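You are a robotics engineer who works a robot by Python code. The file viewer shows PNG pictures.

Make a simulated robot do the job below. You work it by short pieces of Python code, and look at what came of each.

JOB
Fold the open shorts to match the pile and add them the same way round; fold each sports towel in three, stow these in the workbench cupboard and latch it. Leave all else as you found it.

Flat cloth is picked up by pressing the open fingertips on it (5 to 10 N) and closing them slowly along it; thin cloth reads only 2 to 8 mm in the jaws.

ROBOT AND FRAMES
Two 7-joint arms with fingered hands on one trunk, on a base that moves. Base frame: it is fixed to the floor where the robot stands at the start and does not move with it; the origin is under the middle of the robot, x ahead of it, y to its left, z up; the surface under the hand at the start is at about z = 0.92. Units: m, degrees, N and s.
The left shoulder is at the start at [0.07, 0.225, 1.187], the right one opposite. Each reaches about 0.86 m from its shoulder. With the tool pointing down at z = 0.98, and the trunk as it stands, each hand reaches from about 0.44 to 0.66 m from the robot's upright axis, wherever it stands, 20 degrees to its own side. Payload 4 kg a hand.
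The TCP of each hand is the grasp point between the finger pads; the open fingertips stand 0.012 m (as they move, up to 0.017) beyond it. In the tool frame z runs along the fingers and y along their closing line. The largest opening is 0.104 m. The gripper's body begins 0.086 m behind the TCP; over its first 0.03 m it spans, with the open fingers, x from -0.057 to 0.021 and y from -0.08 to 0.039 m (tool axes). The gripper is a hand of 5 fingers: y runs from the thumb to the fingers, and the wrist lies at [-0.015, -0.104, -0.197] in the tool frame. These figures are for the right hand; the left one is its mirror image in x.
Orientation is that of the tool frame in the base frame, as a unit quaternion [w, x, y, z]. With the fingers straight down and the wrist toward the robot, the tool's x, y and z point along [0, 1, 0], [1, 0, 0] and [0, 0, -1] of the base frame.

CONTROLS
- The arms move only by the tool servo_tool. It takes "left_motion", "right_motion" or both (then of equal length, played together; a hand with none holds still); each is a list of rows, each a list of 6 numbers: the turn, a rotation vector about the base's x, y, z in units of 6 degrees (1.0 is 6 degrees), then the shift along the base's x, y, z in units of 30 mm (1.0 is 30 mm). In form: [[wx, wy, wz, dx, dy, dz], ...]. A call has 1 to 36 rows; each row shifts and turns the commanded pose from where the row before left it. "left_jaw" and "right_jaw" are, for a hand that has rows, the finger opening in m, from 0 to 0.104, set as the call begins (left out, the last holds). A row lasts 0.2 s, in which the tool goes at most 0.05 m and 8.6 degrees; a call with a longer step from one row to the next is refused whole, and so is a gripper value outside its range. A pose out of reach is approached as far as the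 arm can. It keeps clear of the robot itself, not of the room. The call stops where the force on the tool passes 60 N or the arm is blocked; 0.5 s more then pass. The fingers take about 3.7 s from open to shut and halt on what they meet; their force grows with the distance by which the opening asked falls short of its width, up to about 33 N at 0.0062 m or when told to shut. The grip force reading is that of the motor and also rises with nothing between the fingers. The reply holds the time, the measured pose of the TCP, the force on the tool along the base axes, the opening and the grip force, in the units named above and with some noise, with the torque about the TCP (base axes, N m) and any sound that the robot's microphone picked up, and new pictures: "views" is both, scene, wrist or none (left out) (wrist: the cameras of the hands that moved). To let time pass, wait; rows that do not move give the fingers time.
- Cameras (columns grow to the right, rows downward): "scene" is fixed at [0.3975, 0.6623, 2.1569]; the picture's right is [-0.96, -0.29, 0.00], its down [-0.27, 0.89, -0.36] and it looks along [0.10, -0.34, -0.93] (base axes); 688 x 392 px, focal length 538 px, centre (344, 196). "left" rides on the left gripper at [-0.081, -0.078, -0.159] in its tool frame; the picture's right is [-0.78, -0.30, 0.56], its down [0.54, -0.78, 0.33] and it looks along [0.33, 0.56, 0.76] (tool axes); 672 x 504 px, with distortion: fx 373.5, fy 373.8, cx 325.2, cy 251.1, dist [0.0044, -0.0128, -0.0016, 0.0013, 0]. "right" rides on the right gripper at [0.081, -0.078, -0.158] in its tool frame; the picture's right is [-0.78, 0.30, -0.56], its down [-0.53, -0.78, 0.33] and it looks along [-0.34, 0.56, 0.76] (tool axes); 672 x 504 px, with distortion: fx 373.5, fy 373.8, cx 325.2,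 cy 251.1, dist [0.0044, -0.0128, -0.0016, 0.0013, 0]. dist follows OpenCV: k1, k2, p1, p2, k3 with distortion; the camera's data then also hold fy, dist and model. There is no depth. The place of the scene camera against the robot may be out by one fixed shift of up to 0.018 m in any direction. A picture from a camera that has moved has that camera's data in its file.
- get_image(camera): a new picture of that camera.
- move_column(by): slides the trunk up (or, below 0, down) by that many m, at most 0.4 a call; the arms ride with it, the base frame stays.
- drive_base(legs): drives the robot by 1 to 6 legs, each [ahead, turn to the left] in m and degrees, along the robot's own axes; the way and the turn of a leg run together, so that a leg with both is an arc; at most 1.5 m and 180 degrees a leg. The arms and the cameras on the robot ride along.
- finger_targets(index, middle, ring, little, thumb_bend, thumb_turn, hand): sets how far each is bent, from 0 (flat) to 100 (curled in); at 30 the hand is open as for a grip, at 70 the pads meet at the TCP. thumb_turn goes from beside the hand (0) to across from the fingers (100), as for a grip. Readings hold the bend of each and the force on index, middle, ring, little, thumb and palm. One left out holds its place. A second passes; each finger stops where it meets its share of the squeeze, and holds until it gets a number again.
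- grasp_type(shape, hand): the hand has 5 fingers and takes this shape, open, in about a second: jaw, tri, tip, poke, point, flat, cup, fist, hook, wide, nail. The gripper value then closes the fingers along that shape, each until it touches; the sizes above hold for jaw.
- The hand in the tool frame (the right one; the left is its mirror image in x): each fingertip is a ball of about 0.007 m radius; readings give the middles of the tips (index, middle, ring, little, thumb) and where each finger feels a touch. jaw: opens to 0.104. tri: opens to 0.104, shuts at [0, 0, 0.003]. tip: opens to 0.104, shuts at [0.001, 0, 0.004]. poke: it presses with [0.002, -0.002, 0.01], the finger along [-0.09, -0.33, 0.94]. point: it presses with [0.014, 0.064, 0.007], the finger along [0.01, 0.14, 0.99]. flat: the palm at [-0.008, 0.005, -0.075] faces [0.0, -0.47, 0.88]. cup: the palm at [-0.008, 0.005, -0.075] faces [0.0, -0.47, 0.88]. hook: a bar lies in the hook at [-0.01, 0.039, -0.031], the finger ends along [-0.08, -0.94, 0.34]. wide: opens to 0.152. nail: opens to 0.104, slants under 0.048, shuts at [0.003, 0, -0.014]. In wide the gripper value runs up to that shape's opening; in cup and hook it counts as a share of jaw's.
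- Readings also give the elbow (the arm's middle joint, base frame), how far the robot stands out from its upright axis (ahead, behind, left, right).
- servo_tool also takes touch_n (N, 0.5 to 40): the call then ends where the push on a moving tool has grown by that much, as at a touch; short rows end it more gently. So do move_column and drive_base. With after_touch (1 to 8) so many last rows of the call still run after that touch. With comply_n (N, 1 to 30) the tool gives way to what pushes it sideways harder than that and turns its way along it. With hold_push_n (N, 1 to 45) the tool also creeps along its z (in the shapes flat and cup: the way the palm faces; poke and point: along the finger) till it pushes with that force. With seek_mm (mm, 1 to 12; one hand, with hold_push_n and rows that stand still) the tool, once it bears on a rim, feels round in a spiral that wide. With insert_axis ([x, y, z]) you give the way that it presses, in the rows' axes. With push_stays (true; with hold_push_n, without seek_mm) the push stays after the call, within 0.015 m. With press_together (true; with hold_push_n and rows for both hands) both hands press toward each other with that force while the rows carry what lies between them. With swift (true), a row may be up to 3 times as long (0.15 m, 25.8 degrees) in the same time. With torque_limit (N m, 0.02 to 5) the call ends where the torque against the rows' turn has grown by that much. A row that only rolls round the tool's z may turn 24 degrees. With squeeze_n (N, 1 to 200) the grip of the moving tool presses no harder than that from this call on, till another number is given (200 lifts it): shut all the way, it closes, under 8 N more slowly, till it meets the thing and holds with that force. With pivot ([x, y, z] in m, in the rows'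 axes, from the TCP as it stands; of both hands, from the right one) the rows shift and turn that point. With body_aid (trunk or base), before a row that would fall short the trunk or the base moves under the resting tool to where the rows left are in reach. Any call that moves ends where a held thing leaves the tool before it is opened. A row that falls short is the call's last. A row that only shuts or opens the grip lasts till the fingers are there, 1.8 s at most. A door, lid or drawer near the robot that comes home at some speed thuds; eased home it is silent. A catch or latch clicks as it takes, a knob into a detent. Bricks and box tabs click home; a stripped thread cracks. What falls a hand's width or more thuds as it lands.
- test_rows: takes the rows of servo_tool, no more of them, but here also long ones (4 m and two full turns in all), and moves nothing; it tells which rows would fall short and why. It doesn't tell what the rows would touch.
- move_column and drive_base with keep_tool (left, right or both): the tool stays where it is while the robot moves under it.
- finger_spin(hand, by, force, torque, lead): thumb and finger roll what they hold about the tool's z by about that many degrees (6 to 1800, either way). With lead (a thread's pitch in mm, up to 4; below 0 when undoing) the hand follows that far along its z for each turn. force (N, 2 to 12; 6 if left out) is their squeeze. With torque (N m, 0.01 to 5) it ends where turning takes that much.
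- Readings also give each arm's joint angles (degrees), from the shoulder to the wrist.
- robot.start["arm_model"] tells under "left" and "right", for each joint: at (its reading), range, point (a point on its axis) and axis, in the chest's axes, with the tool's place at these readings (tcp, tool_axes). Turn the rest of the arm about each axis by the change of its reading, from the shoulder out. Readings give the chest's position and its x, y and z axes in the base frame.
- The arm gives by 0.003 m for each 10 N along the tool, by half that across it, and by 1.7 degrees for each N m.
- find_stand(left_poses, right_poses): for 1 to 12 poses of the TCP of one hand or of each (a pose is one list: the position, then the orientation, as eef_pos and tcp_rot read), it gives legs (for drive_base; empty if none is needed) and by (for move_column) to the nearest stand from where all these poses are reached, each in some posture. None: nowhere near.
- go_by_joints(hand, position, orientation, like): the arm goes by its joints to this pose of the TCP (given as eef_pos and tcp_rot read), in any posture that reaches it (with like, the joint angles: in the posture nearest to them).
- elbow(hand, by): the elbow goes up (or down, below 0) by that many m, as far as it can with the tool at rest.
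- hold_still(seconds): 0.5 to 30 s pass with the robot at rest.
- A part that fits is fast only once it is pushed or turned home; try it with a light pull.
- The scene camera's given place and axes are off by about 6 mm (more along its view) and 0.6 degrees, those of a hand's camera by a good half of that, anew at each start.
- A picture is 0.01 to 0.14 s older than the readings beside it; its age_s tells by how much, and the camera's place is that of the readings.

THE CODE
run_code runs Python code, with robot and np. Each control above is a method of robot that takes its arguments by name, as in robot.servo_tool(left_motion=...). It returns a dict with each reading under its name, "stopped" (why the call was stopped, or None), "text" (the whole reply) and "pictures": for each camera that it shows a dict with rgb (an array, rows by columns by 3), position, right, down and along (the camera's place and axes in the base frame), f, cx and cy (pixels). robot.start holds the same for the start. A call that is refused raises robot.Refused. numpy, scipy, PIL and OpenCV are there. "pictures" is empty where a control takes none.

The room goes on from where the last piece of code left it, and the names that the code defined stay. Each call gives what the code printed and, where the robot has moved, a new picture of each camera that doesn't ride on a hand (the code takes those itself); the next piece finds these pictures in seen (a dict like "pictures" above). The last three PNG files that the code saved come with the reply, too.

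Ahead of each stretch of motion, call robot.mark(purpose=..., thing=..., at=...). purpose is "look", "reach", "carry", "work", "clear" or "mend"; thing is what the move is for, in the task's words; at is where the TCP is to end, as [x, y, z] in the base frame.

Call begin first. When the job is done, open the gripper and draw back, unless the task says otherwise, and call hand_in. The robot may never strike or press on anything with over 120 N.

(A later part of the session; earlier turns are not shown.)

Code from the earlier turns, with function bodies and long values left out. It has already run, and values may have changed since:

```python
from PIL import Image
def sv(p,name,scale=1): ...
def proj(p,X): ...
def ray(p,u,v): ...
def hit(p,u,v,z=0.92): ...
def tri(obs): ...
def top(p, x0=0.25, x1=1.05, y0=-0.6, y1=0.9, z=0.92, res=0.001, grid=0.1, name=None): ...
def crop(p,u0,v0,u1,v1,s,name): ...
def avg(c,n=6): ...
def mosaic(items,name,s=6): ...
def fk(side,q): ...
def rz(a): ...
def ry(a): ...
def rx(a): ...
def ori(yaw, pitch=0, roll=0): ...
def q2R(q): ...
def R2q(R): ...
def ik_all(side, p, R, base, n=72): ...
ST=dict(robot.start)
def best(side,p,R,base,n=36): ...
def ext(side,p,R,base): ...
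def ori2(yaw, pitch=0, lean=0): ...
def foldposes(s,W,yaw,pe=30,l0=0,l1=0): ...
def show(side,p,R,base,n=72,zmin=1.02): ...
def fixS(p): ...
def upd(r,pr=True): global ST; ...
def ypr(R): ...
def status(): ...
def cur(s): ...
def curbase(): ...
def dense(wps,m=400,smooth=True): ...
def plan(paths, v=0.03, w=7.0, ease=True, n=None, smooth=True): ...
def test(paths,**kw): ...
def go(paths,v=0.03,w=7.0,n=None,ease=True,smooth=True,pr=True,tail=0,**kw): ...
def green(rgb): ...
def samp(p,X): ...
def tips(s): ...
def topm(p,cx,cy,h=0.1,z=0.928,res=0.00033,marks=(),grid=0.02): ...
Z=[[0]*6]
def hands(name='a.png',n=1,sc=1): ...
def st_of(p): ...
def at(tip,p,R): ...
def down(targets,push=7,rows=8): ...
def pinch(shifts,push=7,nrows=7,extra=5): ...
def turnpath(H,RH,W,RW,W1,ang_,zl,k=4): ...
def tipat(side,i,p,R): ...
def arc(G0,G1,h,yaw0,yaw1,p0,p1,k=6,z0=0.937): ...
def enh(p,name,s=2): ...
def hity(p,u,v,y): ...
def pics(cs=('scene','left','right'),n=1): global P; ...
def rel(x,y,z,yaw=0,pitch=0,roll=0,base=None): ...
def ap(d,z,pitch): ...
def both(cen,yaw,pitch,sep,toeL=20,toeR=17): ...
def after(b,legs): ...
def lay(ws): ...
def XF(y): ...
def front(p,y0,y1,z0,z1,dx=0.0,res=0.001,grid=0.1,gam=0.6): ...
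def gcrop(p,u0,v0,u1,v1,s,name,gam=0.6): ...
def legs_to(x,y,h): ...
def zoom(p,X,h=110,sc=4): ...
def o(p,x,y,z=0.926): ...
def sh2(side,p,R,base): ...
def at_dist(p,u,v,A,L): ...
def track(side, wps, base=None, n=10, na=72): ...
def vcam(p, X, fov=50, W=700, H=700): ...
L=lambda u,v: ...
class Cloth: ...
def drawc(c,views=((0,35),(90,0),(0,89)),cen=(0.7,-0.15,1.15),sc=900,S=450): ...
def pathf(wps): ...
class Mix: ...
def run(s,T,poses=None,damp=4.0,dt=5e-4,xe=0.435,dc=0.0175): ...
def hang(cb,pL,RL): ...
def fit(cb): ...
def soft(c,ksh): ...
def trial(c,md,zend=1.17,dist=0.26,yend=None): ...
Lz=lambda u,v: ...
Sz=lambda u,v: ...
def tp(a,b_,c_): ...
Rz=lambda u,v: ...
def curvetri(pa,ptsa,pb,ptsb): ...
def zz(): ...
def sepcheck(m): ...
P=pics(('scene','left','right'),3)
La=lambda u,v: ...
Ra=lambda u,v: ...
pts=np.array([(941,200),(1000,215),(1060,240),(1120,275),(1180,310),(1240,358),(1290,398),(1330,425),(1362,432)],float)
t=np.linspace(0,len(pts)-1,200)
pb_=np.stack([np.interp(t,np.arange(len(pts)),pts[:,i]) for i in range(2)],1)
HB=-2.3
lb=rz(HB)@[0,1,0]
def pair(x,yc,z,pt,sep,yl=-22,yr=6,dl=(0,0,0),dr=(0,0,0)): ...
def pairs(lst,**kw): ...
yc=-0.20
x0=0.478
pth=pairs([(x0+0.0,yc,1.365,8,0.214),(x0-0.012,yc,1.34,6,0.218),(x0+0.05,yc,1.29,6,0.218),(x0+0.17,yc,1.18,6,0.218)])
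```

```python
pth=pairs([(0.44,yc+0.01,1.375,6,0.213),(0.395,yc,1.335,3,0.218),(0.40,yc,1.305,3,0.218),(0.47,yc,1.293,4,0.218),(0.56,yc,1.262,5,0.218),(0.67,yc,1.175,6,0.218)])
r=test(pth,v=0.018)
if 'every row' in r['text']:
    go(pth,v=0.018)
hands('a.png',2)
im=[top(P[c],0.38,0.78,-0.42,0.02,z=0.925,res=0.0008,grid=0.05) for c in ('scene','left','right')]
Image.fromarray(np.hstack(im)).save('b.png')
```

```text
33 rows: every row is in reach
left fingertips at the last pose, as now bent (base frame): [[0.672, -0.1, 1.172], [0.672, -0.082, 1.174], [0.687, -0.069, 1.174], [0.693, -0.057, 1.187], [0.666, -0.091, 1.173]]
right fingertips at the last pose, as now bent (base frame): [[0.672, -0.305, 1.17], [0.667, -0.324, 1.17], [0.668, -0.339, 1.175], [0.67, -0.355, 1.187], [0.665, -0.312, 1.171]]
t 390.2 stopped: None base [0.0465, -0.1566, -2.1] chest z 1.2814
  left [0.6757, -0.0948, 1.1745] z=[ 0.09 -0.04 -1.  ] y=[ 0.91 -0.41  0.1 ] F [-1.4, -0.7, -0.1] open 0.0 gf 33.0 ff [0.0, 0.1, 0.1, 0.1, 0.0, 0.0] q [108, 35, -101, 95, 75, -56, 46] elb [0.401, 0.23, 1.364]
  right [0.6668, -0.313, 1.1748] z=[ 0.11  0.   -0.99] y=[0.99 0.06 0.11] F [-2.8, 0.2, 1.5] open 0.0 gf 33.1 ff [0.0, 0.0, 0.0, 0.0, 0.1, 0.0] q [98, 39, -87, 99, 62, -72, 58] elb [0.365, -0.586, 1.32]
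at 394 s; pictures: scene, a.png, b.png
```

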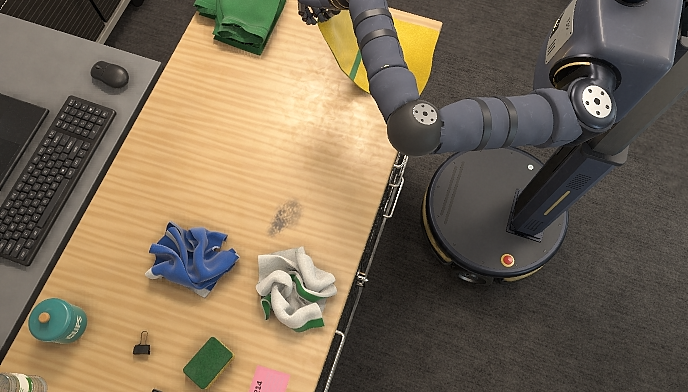

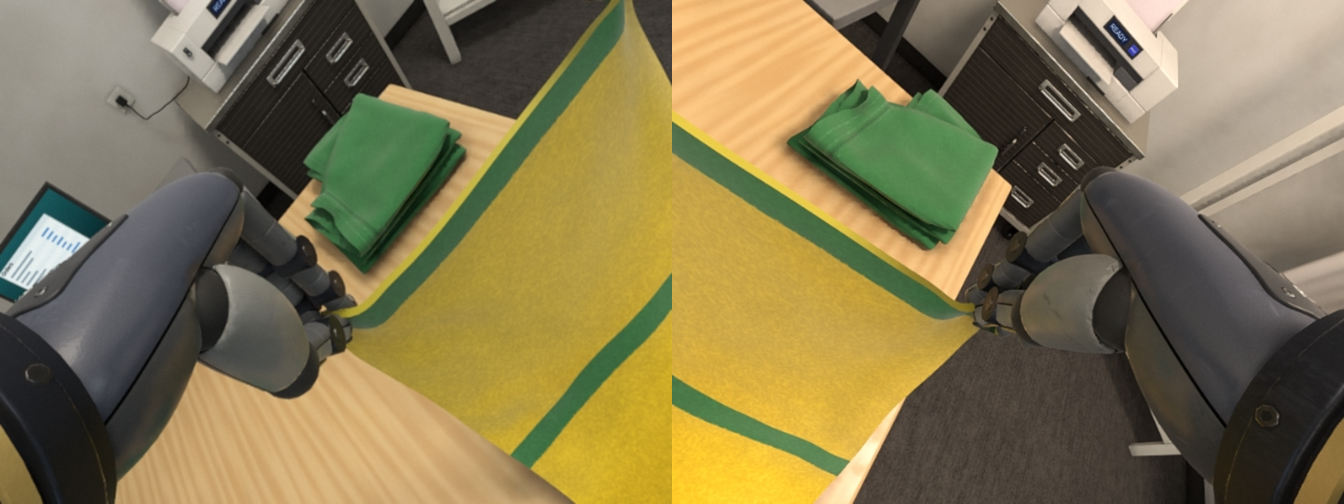

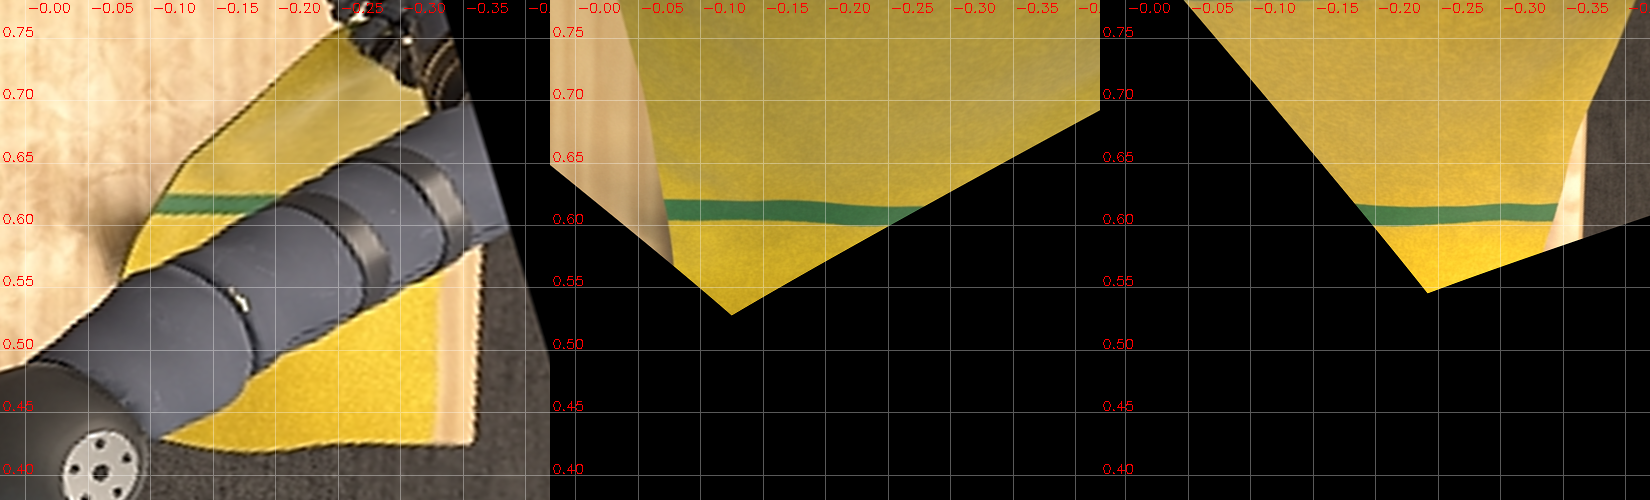

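```python
robot.mark(purpose='work',thing='yellow sports towel, lay it flat',at=[0.81,-0.32,1.045])
pth=pairs([(0.75,yc,1.125,6,0.218),(0.812,yc,1.045,6,0.218)])
go(pth,v=0.018)
hands('a.png',3)
im=[top(P[c],0.38,0.88,-0.42,0.02,z=0.925,res=0.0008,grid=0.05) for c in ('scene','left','right')]
Image.fromarray(np.hstack(im)).save('b.png')
```

```text
t 397.0 stopped: None base [0.0465, -0.1566, -2.1] chest z 1.2807
  left [0.8159, -0.0992, 1.0447] z=[ 0.1  -0.04 -0.99] y=[ 0.9  -0.41  0.1 ] F [-1.7, 0.8, 0.0] open 0.0 gf 33.7 ff [0.0, 0.1, 0.1, 0.0, 0.0, 0.0] q [89, 17, -99, 51, 83, -40, 18] elb [0.45, 0.132, 1.272]
  right [0.8081, -0.3169, 1.0447] z=[ 0.1   0.   -0.99] y=[0.99 0.06 0.1 ] F [2.2, 0.1, 3.6] open 0.0 gf 32.6 ff [0.0, 0.0, 0.0, 0.0, 0.1, 0.1] q [85, 21, -91, 57, 61, -50, 41] elb [0.417, -0.495, 1.255]
at 397 s; pictures: scene, a.png, b.png
```

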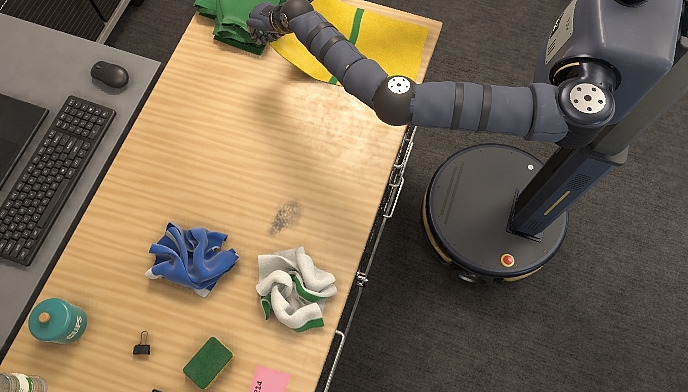

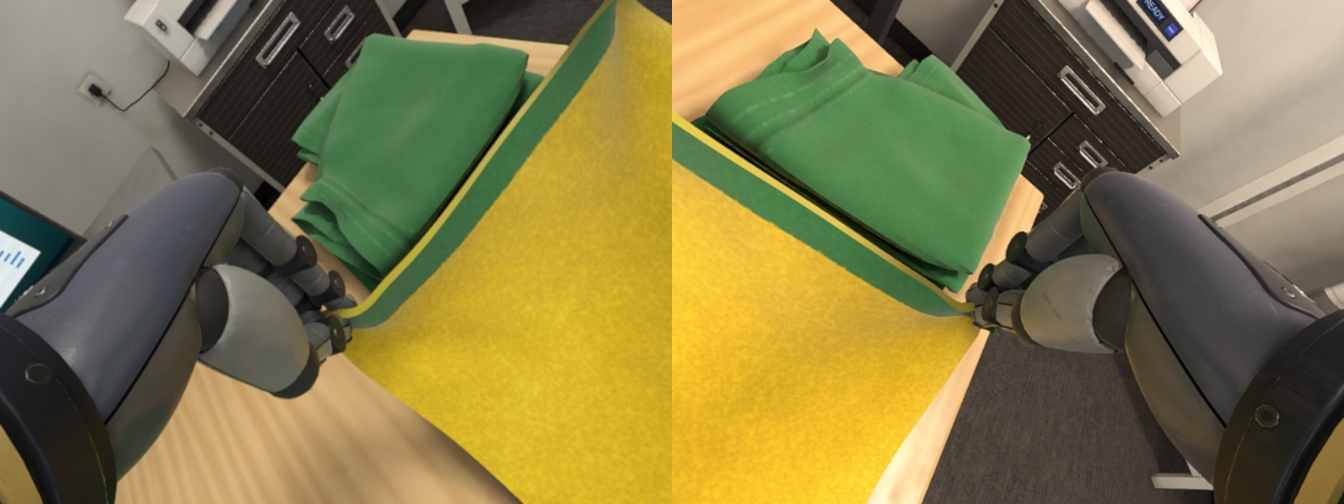

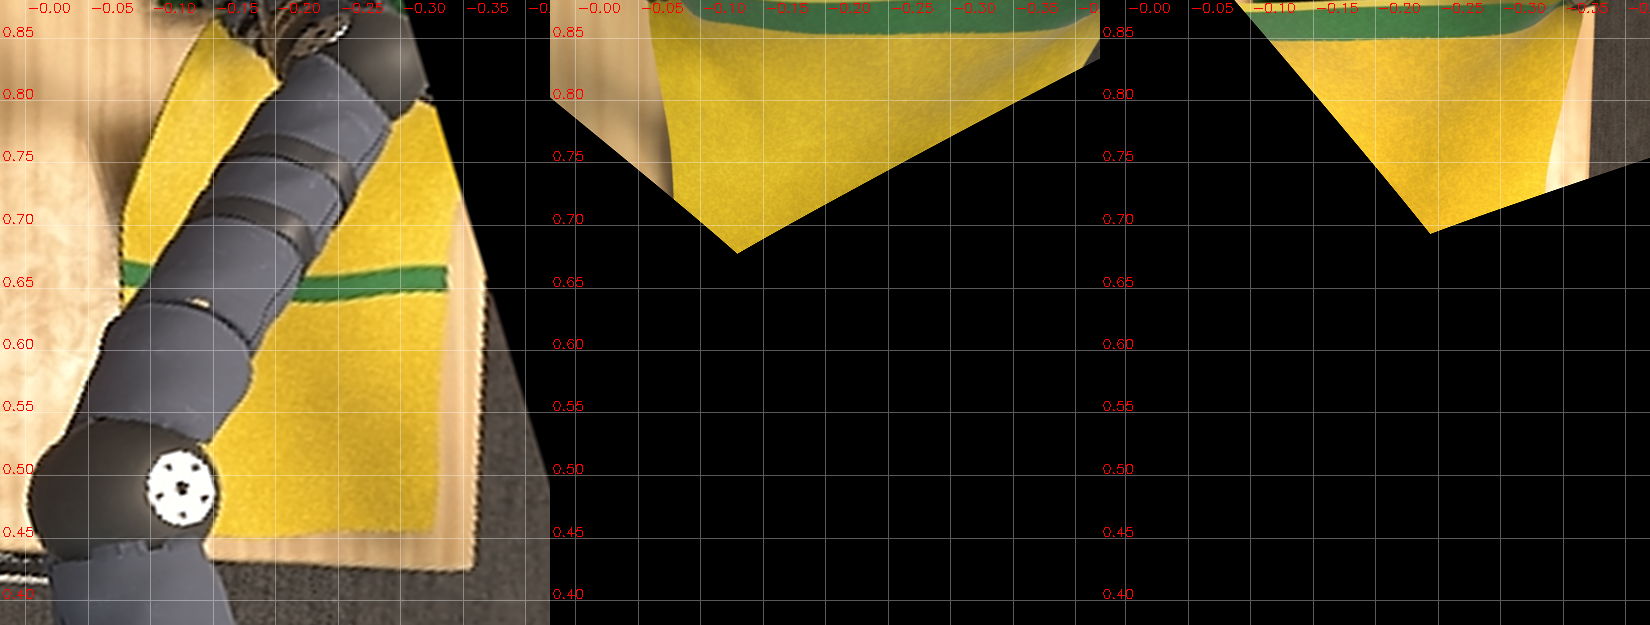

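```python
robot.mark(purpose='work',thing='yellow sports towel, fold the first third',at=[0.645,-0.31,0.95])
pth=pairs([(0.834,yc,1.04,8,0.218),(0.785,yc,1.04,16,0.218),(0.715,yc,1.012,26,0.218),(0.668,yc,0.975,34,0.218),(0.648,yc,0.952,38,0.218)])
r=test(pth,v=0.015,w=4)
if 'every row' in r['text']: go(pth,v=0.015,w=4)
hands('a.png',3)
im=[top(P[c],0.42,0.85,-0.42,0.02,z=0.93,res=0.0008,grid=0.05) for c in ('scene','left','right')]
Image.fromarray(np.hstack(im)).save('b.png')
```

```text
19 rows: every row is in reach
left fingertips at the last pose, as now bent (base frame): [[0.651, -0.099, 0.948], [0.65, -0.081, 0.946], [0.664, -0.068, 0.952], [0.663, -0.052, 0.963], [0.645, -0.09, 0.945]]
right fingertips at the last pose, as now bent (base frame): [[0.649, -0.303, 0.951], [0.645, -0.322, 0.948], [0.645, -0.337, 0.952], [0.64, -0.354, 0.963], [0.644, -0.31, 0.949]]
t 401.3 stopped: None base [0.0465, -0.1566, -2.1] chest z 1.282
  left [0.6521, -0.093, 0.9521] z=[ 0.56 -0.25 -0.79] y=[ 0.72 -0.32  0.62] F [-0.1, 1.0, -0.5] open 0.0 gf 33.1 ff [0.1, 0.0, 0.0, 0.0, 0.0, 0.0] q [50, 43, -83, 104, -25, -40, 92] elb [0.331, 0.27, 1.121]
  right [0.6427, -0.3112, 0.952] z=[ 0.61  0.04 -0.79] y=[0.79 0.05 0.61] F [1.4, -0.9, 1.6] open 0.0 gf 33.1 ff [0.0, 0.1, 0.1, 0.0, 0.0, 0.0] q [56, 44, -92, 107, -24, -60, 100] elb [0.307, -0.604, 1.139]
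at 401 s; pictures: scene, a.png, b.png
```

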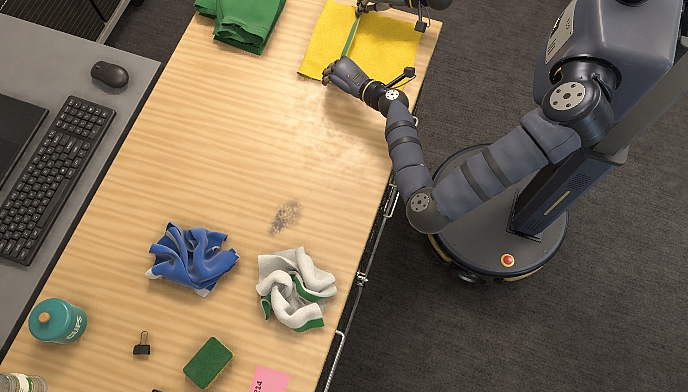

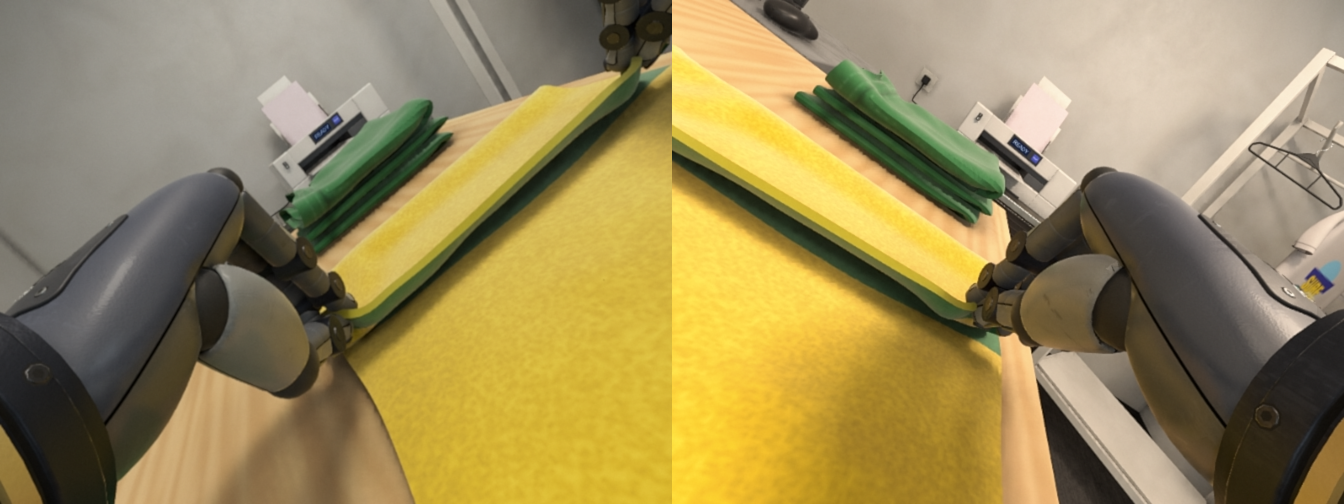

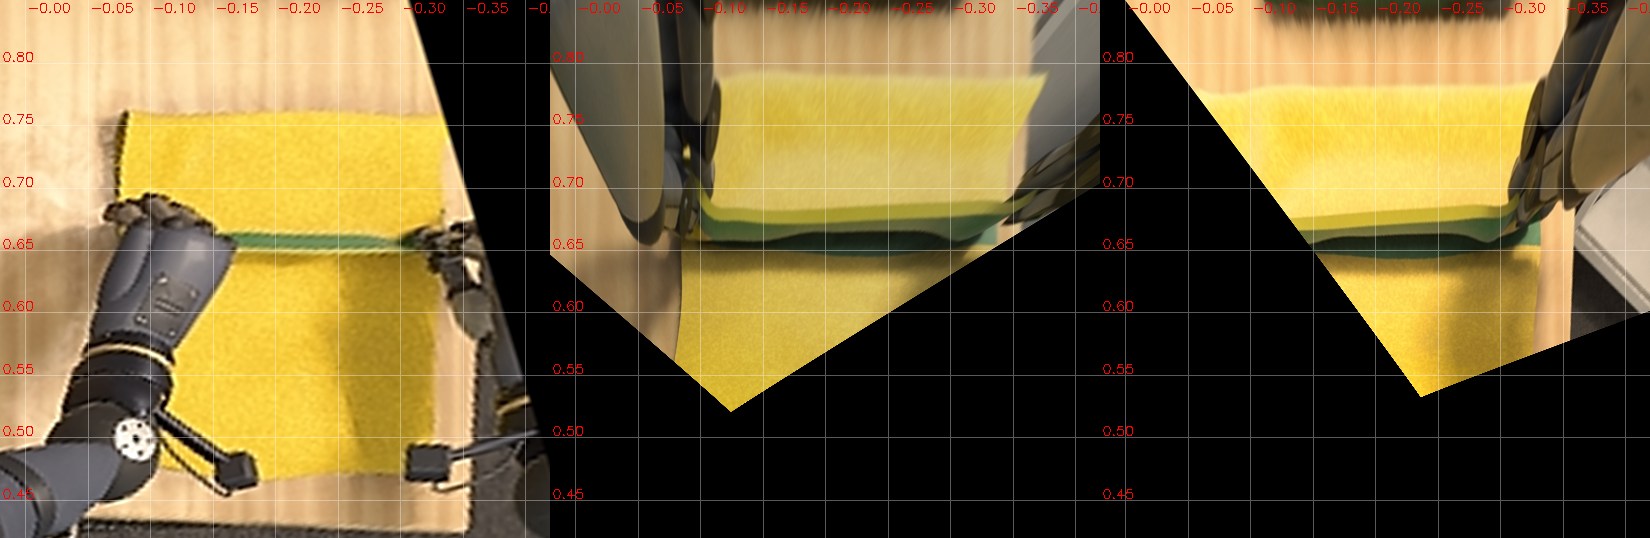

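```python
robot.mark(purpose='clear',thing='yellow sports towel, first fold',at=[0.61,-0.31,0.96])
pth=pairs([(0.642,yc,0.952,36,0.218),(0.622,yc,0.956,26,0.218)])
upd(robot.servo_tool(left_motion=Z*3,right_motion=Z*3,left_jaw=0.03,right_jaw=0.03),False)
go(pth,v=0.008,w=3,ease=False)
hands('a.png',3)
im=[top(P[c],0.42,0.85,-0.42,0.02,z=0.93,res=0.0008,grid=0.05) for c in ('scene','left','right')]
Image.fromarray(np.hstack(im)).save('b.png'); print(tips('left'),tips('right'))
```

```text
t 404.8 stopped: None base [0.0465, -0.1566, -2.1] chest z 1.2806
  left [0.6267, -0.0918, 0.9556] z=[ 0.4  -0.18 -0.9 ] y=[ 0.82 -0.37  0.44] F [-0.1, 1.5, -1.3] open 0.029 gf 0.0 ff [0.1, 0.0, 0.0, 0.0, 0.0, 0.0] q [62, 44, -91, 110, 0, -46, 81] elb [0.353, 0.275, 1.161]
  right [0.6176, -0.3094, 0.956] z=[ 0.44  0.03 -0.9 ] y=[0.89 0.06 0.44] F [0.2, 0.8, 1.7] open 0.0304 gf 0.1 ff [0.0, 0.0, 0.0, 0.0, 0.1, 0.1] q [62, 45, -92, 113, -4, -63, 90] elb [0.314, -0.611, 1.162]
[[ 0.6442 -0.1061  0.9613]
 [ 0.6504 -0.0903  0.9616]
 [ 0.6563 -0.0754  0.9657]
 [ 0.659  -0.0604  0.9774]
 [ 0.6086 -0.0844  0.9433]] [[ 0.6386 -0.3018  0.9622]
 [ 0.6405 -0.319   0.9619]
 [ 0.6399 -0.3355  0.9655]
 [ 0.6364 -0.3515  0.9773]
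 [ 0.5981 -0.3106  0.9427]]
at 405 s; pictures: scene, a.png, b.png
```

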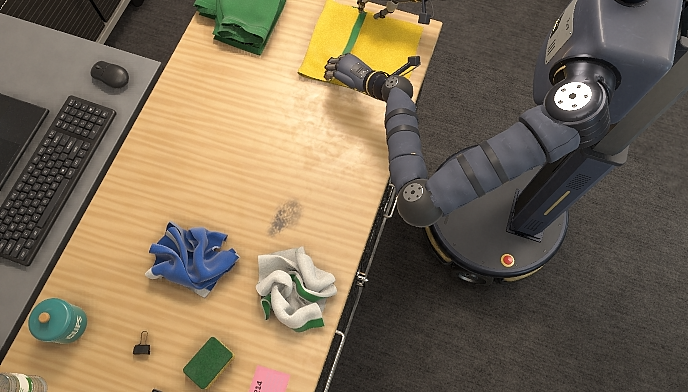

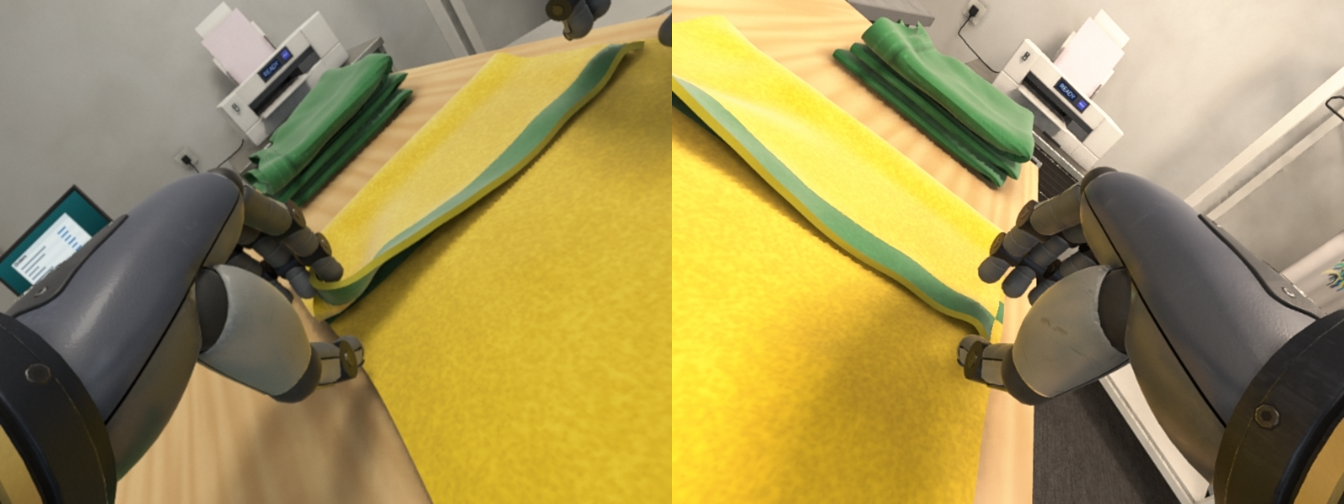

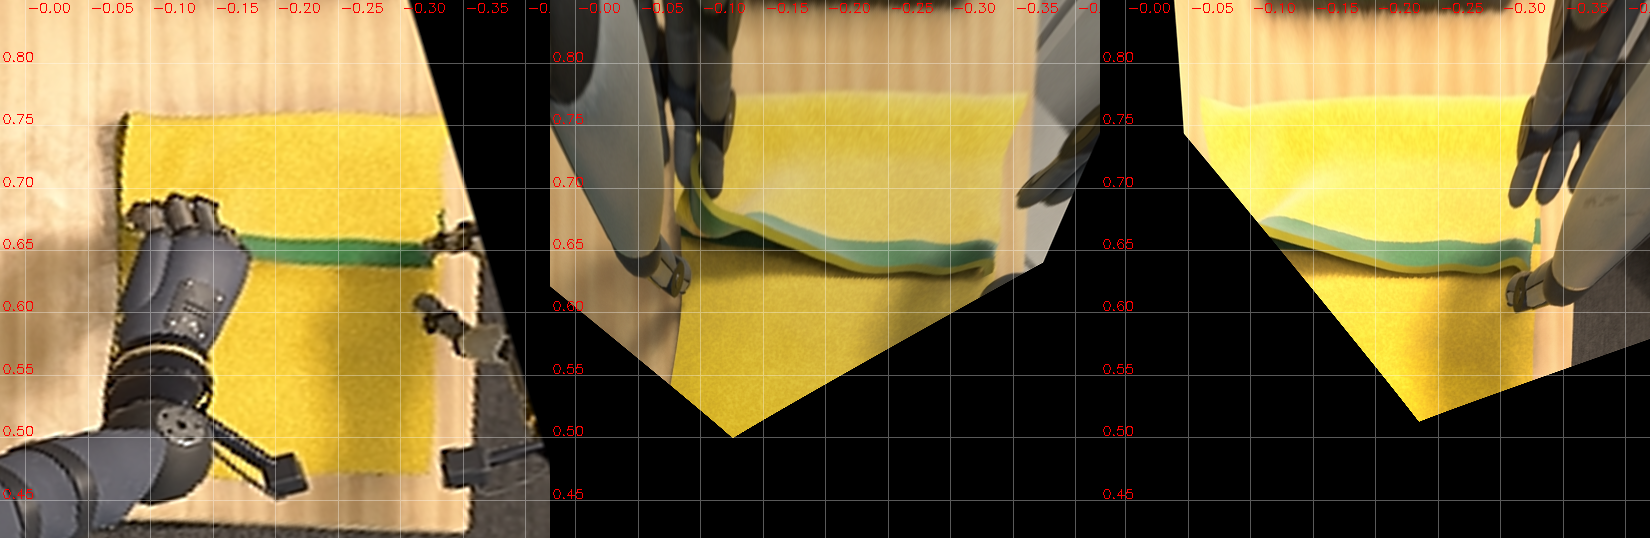

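```python
Image.fromarray(P['left']['rgb'][210:380,240:410]).resize((1020,1020),Image.BICUBIC).save('b.png')
```

```text
at 405 s; pictures: b.png
```

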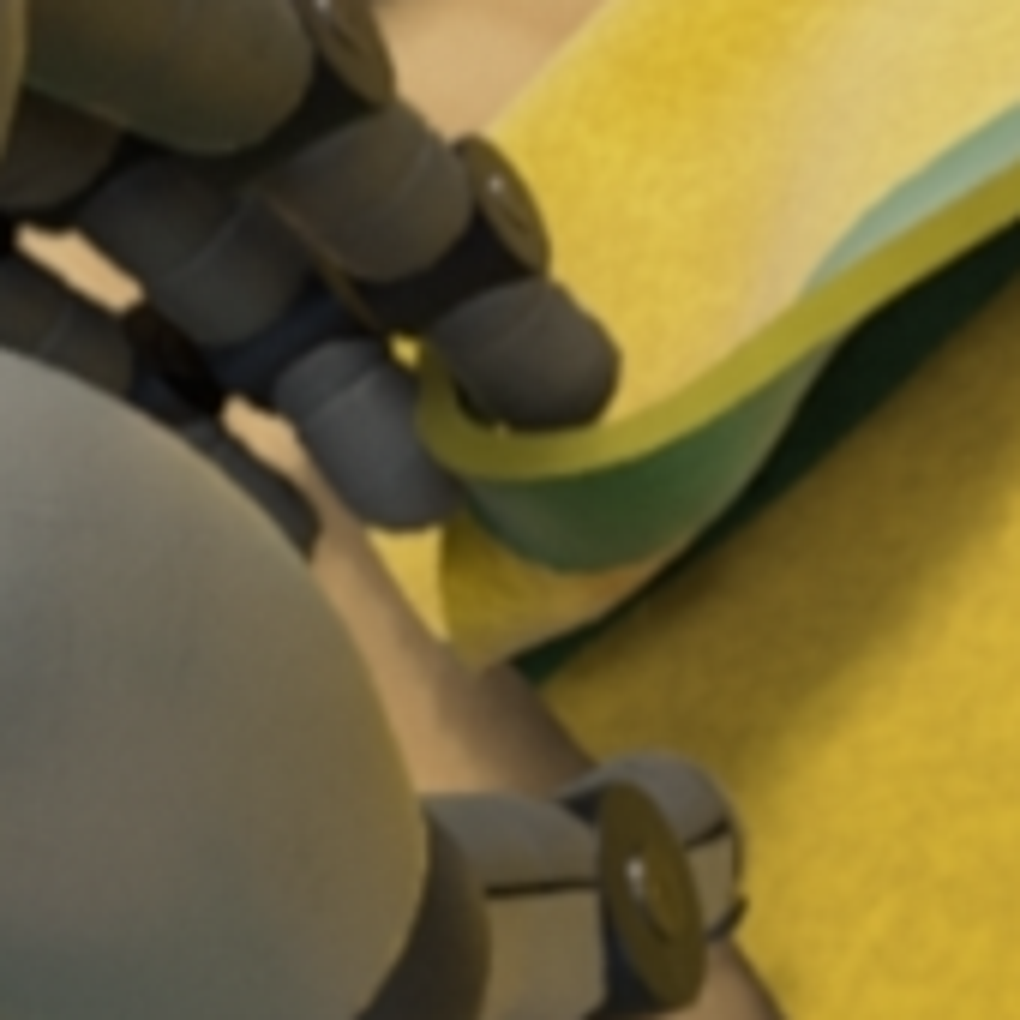

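```python
print(ST['left_bend'])
robot.mark(purpose='clear',thing='yellow sports towel, corner between the fingers',at=cur('left')[0].round(3).tolist())
upd(robot.finger_targets(index=68,middle=45,ring=45,hand='left'))
hands('a.png',2); print(tips('left'))
Image.fromarray(P['left']['rgb'][210:380,240:410]).resize((850,850),Image.BICUBIC).save('b.png')
```

```text
[58.0, 58.0, 59.0, 59.0, 59.0, 100.0]
t 405.6 stopped: None base [0.0465, -0.1566, -2.1] chest z 1.2807
  left [0.627, -0.0918, 0.9556] z=[ 0.4  -0.18 -0.9 ] y=[ 0.82 -0.37  0.44] F [-0.3, 1.7, -1.0] open 0.0185 gf 0.0 ff [0.0, 0.0, 0.0, 0.1, 0.0, 0.1] q [62, 44, -91, 110, 0, -46, 81] elb [0.353, 0.275, 1.161]
  right [0.6178, -0.3094, 0.9558] z=[ 0.44  0.03 -0.9 ] y=[0.89 0.06 0.44] F [0.3, 0.7, 1.6] open 0.0304 gf 0.0 ff [0.0, 0.0, 0.1, 0.1, 0.0, 0.1] q [62, 45, -92, 113, -4, -63, 90] elb [0.315, -0.611, 1.162]
[[ 0.6336 -0.1024  0.9565]
 [ 0.6652 -0.096   0.9689]
 [ 0.6718 -0.081   0.9725]
 [ 0.6593 -0.0604  0.9774]
 [ 0.6089 -0.0844  0.9433]]
at 406 s; pictures: scene, a.png, b.png
```

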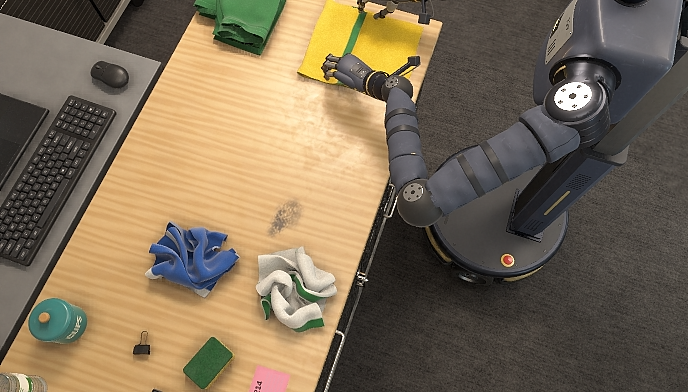

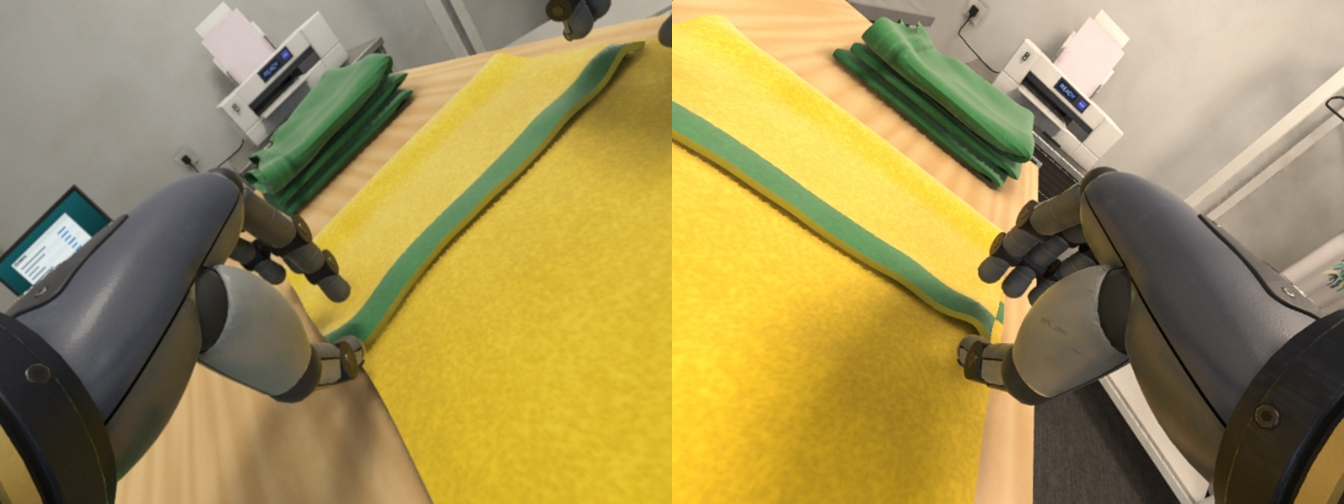

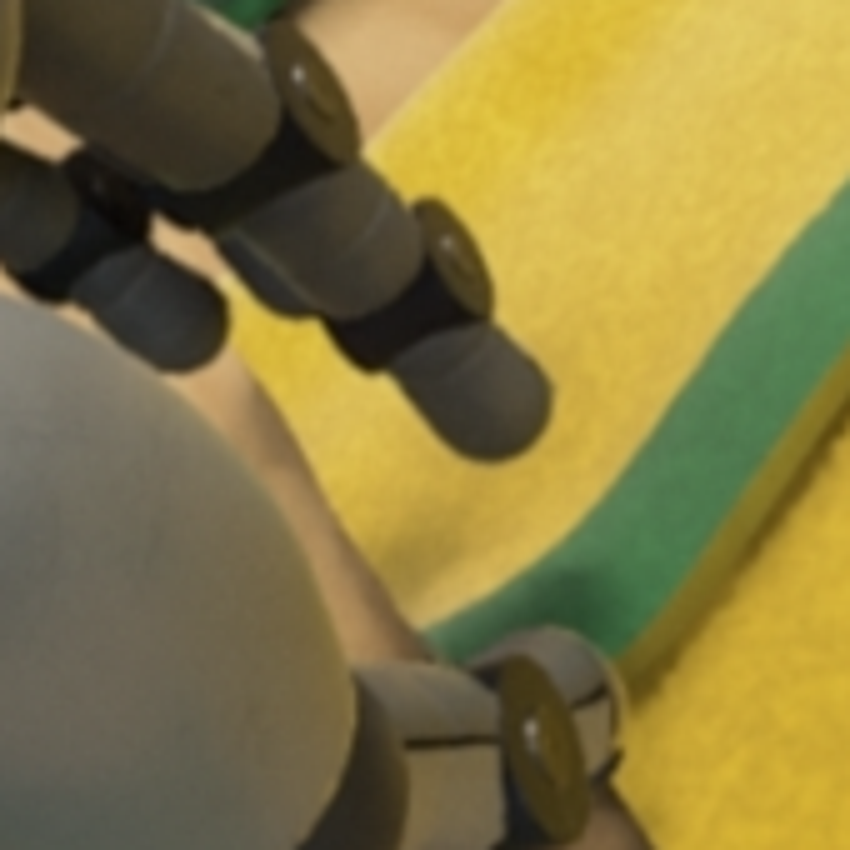

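```python
robot.mark(purpose='reach',thing='yellow sports towel, near edge',at=[0.476,-0.302,0.934])
pth={'left':[((0.57,-0.092,0.985),ori(-18,16)),((0.487,-0.094,0.985),ori(-12,4))],'right':[((0.56,-0.306,0.985),ori(4,16)),((0.477,-0.302,0.985),ori(5,4))]}
r=test(pth)
if 'every row' in r['text']: go(pth,left_jaw=0.045,right_jaw=0.045)
hands('a.png',3)
TL,TR=tips('left'),tips('right')
im=[topm(P['left'],0.5,-0.10,h=0.07,z=0.926,res=0.00025,marks=TL),topm(P['right'],0.5,-0.30,h=0.07,z=0.926,res=0.00025,marks=TR),topm(P['scene'],0.6,-0.2,h=0.18,z=0.926,res=0.36/560,grid=0.05)]
h=min(i.shape[0] for i in im); Image.fromarray(np.hstack([i[:h] for i in im])).save('b.png'); print(TL,TR)
```

```text
7 rows: every row is in reach
left fingertips at the last pose, as now bent (base frame): [[0.496, -0.103, 0.982], [0.528, -0.092, 0.984], [0.532, -0.076, 0.988], [0.518, -0.058, 0.999], [0.465, -0.09, 0.98]]
right fingertips at the last pose, as now bent (base frame): [[0.499, -0.294, 0.983], [0.5, -0.311, 0.983], [0.502, -0.326, 0.987], [0.504, -0.342, 0.999], [0.454, -0.304, 0.981]]
t 407.6 stopped: None base [0.0465, -0.1566, -2.1] chest z 1.2809
  left [0.4871, -0.0936, 0.9855] z=[ 0.07 -0.01 -1.  ] y=[ 0.98 -0.21  0.07] F [0.6, 0.0, 0.1] open 0.0446 gf 0.0 ff [0.0, 0.0, 0.1, 0.1, 0.1, 0.1] q [68, 40, -91, 132, 26, -85, 84] elb [0.378, 0.256, 1.181]
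  right [0.4773, -0.3021, 0.9857] z=[ 0.07  0.01 -1.  ] y=[0.99 0.09 0.07] F [-1.0, 0.5, 2.1] open 0.0436 gf 0.1 ff [0.1, 0.1, 0.0, 0.0, 0.0, 0.0] q [69, 50, -92, 136, 27, -80, 83] elb [0.307, -0.633, 1.199]
[[ 0.5156 -0.1066  0.9833]
 [ 0.5194 -0.0897  0.9835]
 [ 0.5227 -0.0731  0.9877]
 [ 0.5266 -0.0576  0.9998]
 [ 0.4568 -0.0873  0.9799]] [[ 0.5062 -0.2941  0.9836]
 [ 0.5075 -0.3101  0.9836]
 [ 0.5097 -0.3264  0.9876]
 [ 0.512  -0.3426  0.9997]
 [ 0.446  -0.3052  0.9802]]
at 408 s; pictures: scene, a.png, b.png
```

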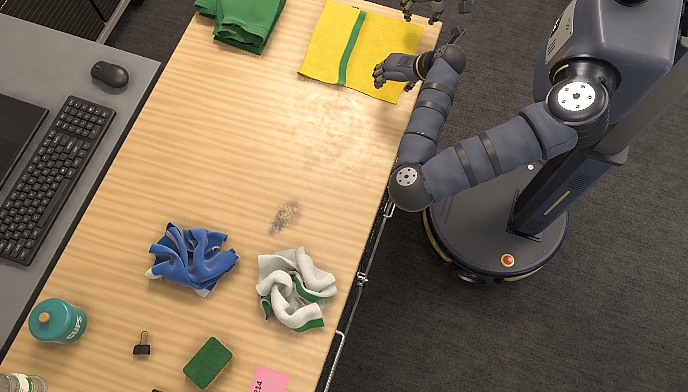

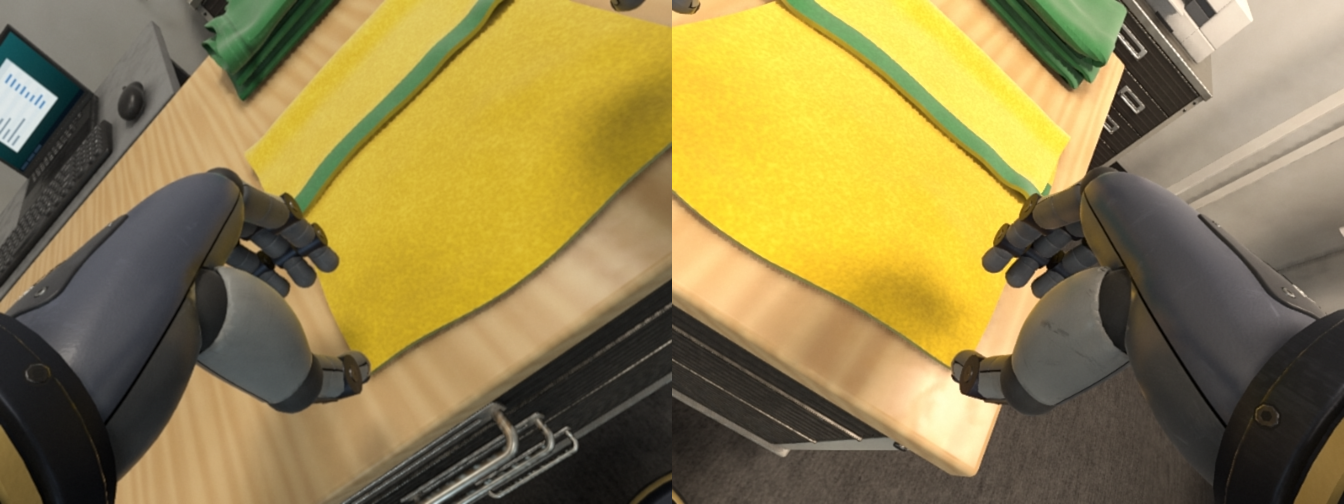

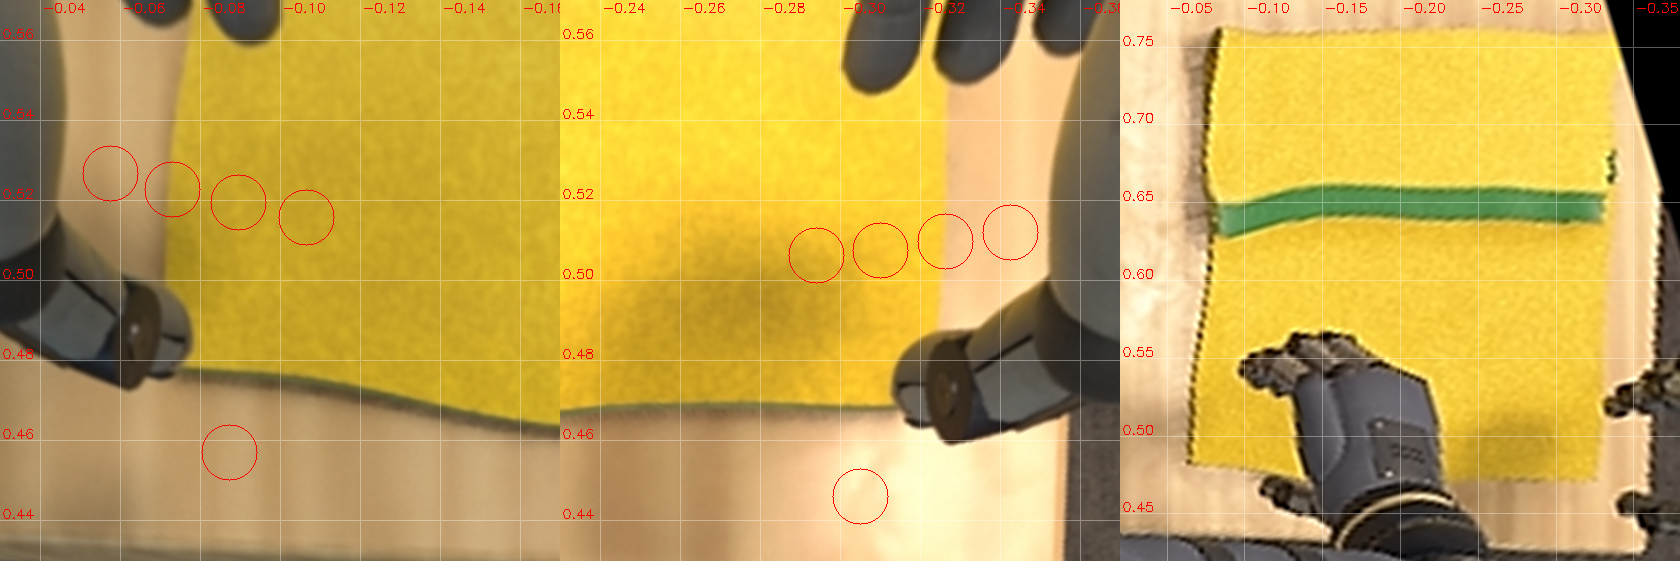

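```python
down({'left':((0.486,-0.094,0.941),ori(-12,3)),'right':((0.477,-0.302,0.941),ori(5,3))},push=7,rows=7)
print(tips('left')[:,2],tips('right')[:,2])
pinch({'left':(0.021*rz(-12)@[1,0,0])[:2],'right':(0.021*rz(5)@[1,0,0])[:2]},push=7,nrows=8,extra=5)
hands('a.png',2)
def zz2(x0_=230,y0_=220): Image.fromarray(np.hstack([np.array(Image.fromarray(P['left']['rgb'][y0_:y0_+200,x0_+20:x0_+220]).resize((800,800),Image.BICUBIC)),np.array(Image.fromarray(P['right']['rgb'][y0_:y0_+200,x0_-30:x0_+170]).resize((800,800),Image.BICUBIC))])).save('b.png')
zz2()
```

```text
t 411.0 stopped: None base [0.0465, -0.1566, -2.1] chest z 1.2818
  left [0.4858, -0.0952, 0.9334] z=[ 0.04 -0.01 -1.  ] y=[ 0.98 -0.21  0.05] F [-1.6, 1.4, 5.9] open 0.0452 gf 0.1 ff [0.0, 0.0, 0.0, 0.0, 3.1, 0.0] q [62, 40, -93, 127, 20, -80, 84] elb [0.368, 0.253, 1.155]
  right [0.4769, -0.3019, 0.9331] z=[ 0.05  0.   -1.  ] y=[0.99 0.09 0.05] F [0.4, -1.8, 4.3] open 0.0439 gf 0.1 ff [0.0, 0.1, 0.0, 0.0, 0.8, 0.0] q [64, 49, -96, 130, 20, -76, 85] elb [0.304, -0.627, 1.177]
[0.9304 0.9305 0.9346 0.9466 0.9292] [0.9305 0.9305 0.9346 0.9468 0.9282]
t 414.1 stopped: None base [0.0464, -0.1566, -2.1] chest z 1.2818
  left [0.5064, -0.0994, 0.9335] z=[ 0.05 -0.01 -1.  ] y=[ 0.98 -0.21  0.05] F [-1.8, 0.3, 6.3] open 0.0 gf 32.6 ff [0.1, 0.0, 0.0, 0.0, 0.1, 0.0] q [63, 39, -92, 123, 22, -78, 82] elb [0.373, 0.248, 1.157]
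  right [0.4976, -0.3, 0.9334] z=[ 0.05  0.   -1.  ] y=[0.99 0.09 0.05] F [-1.1, 0.6, 6.1] open 0.0 gf 33.0 ff [0.1, 0.1, 0.0, 0.1, 0.0, 0.0] q [64, 48, -95, 126, 22, -74, 83] elb [0.311, -0.621, 1.178]
at 418 s; pictures: scene, a.png, b.png
```

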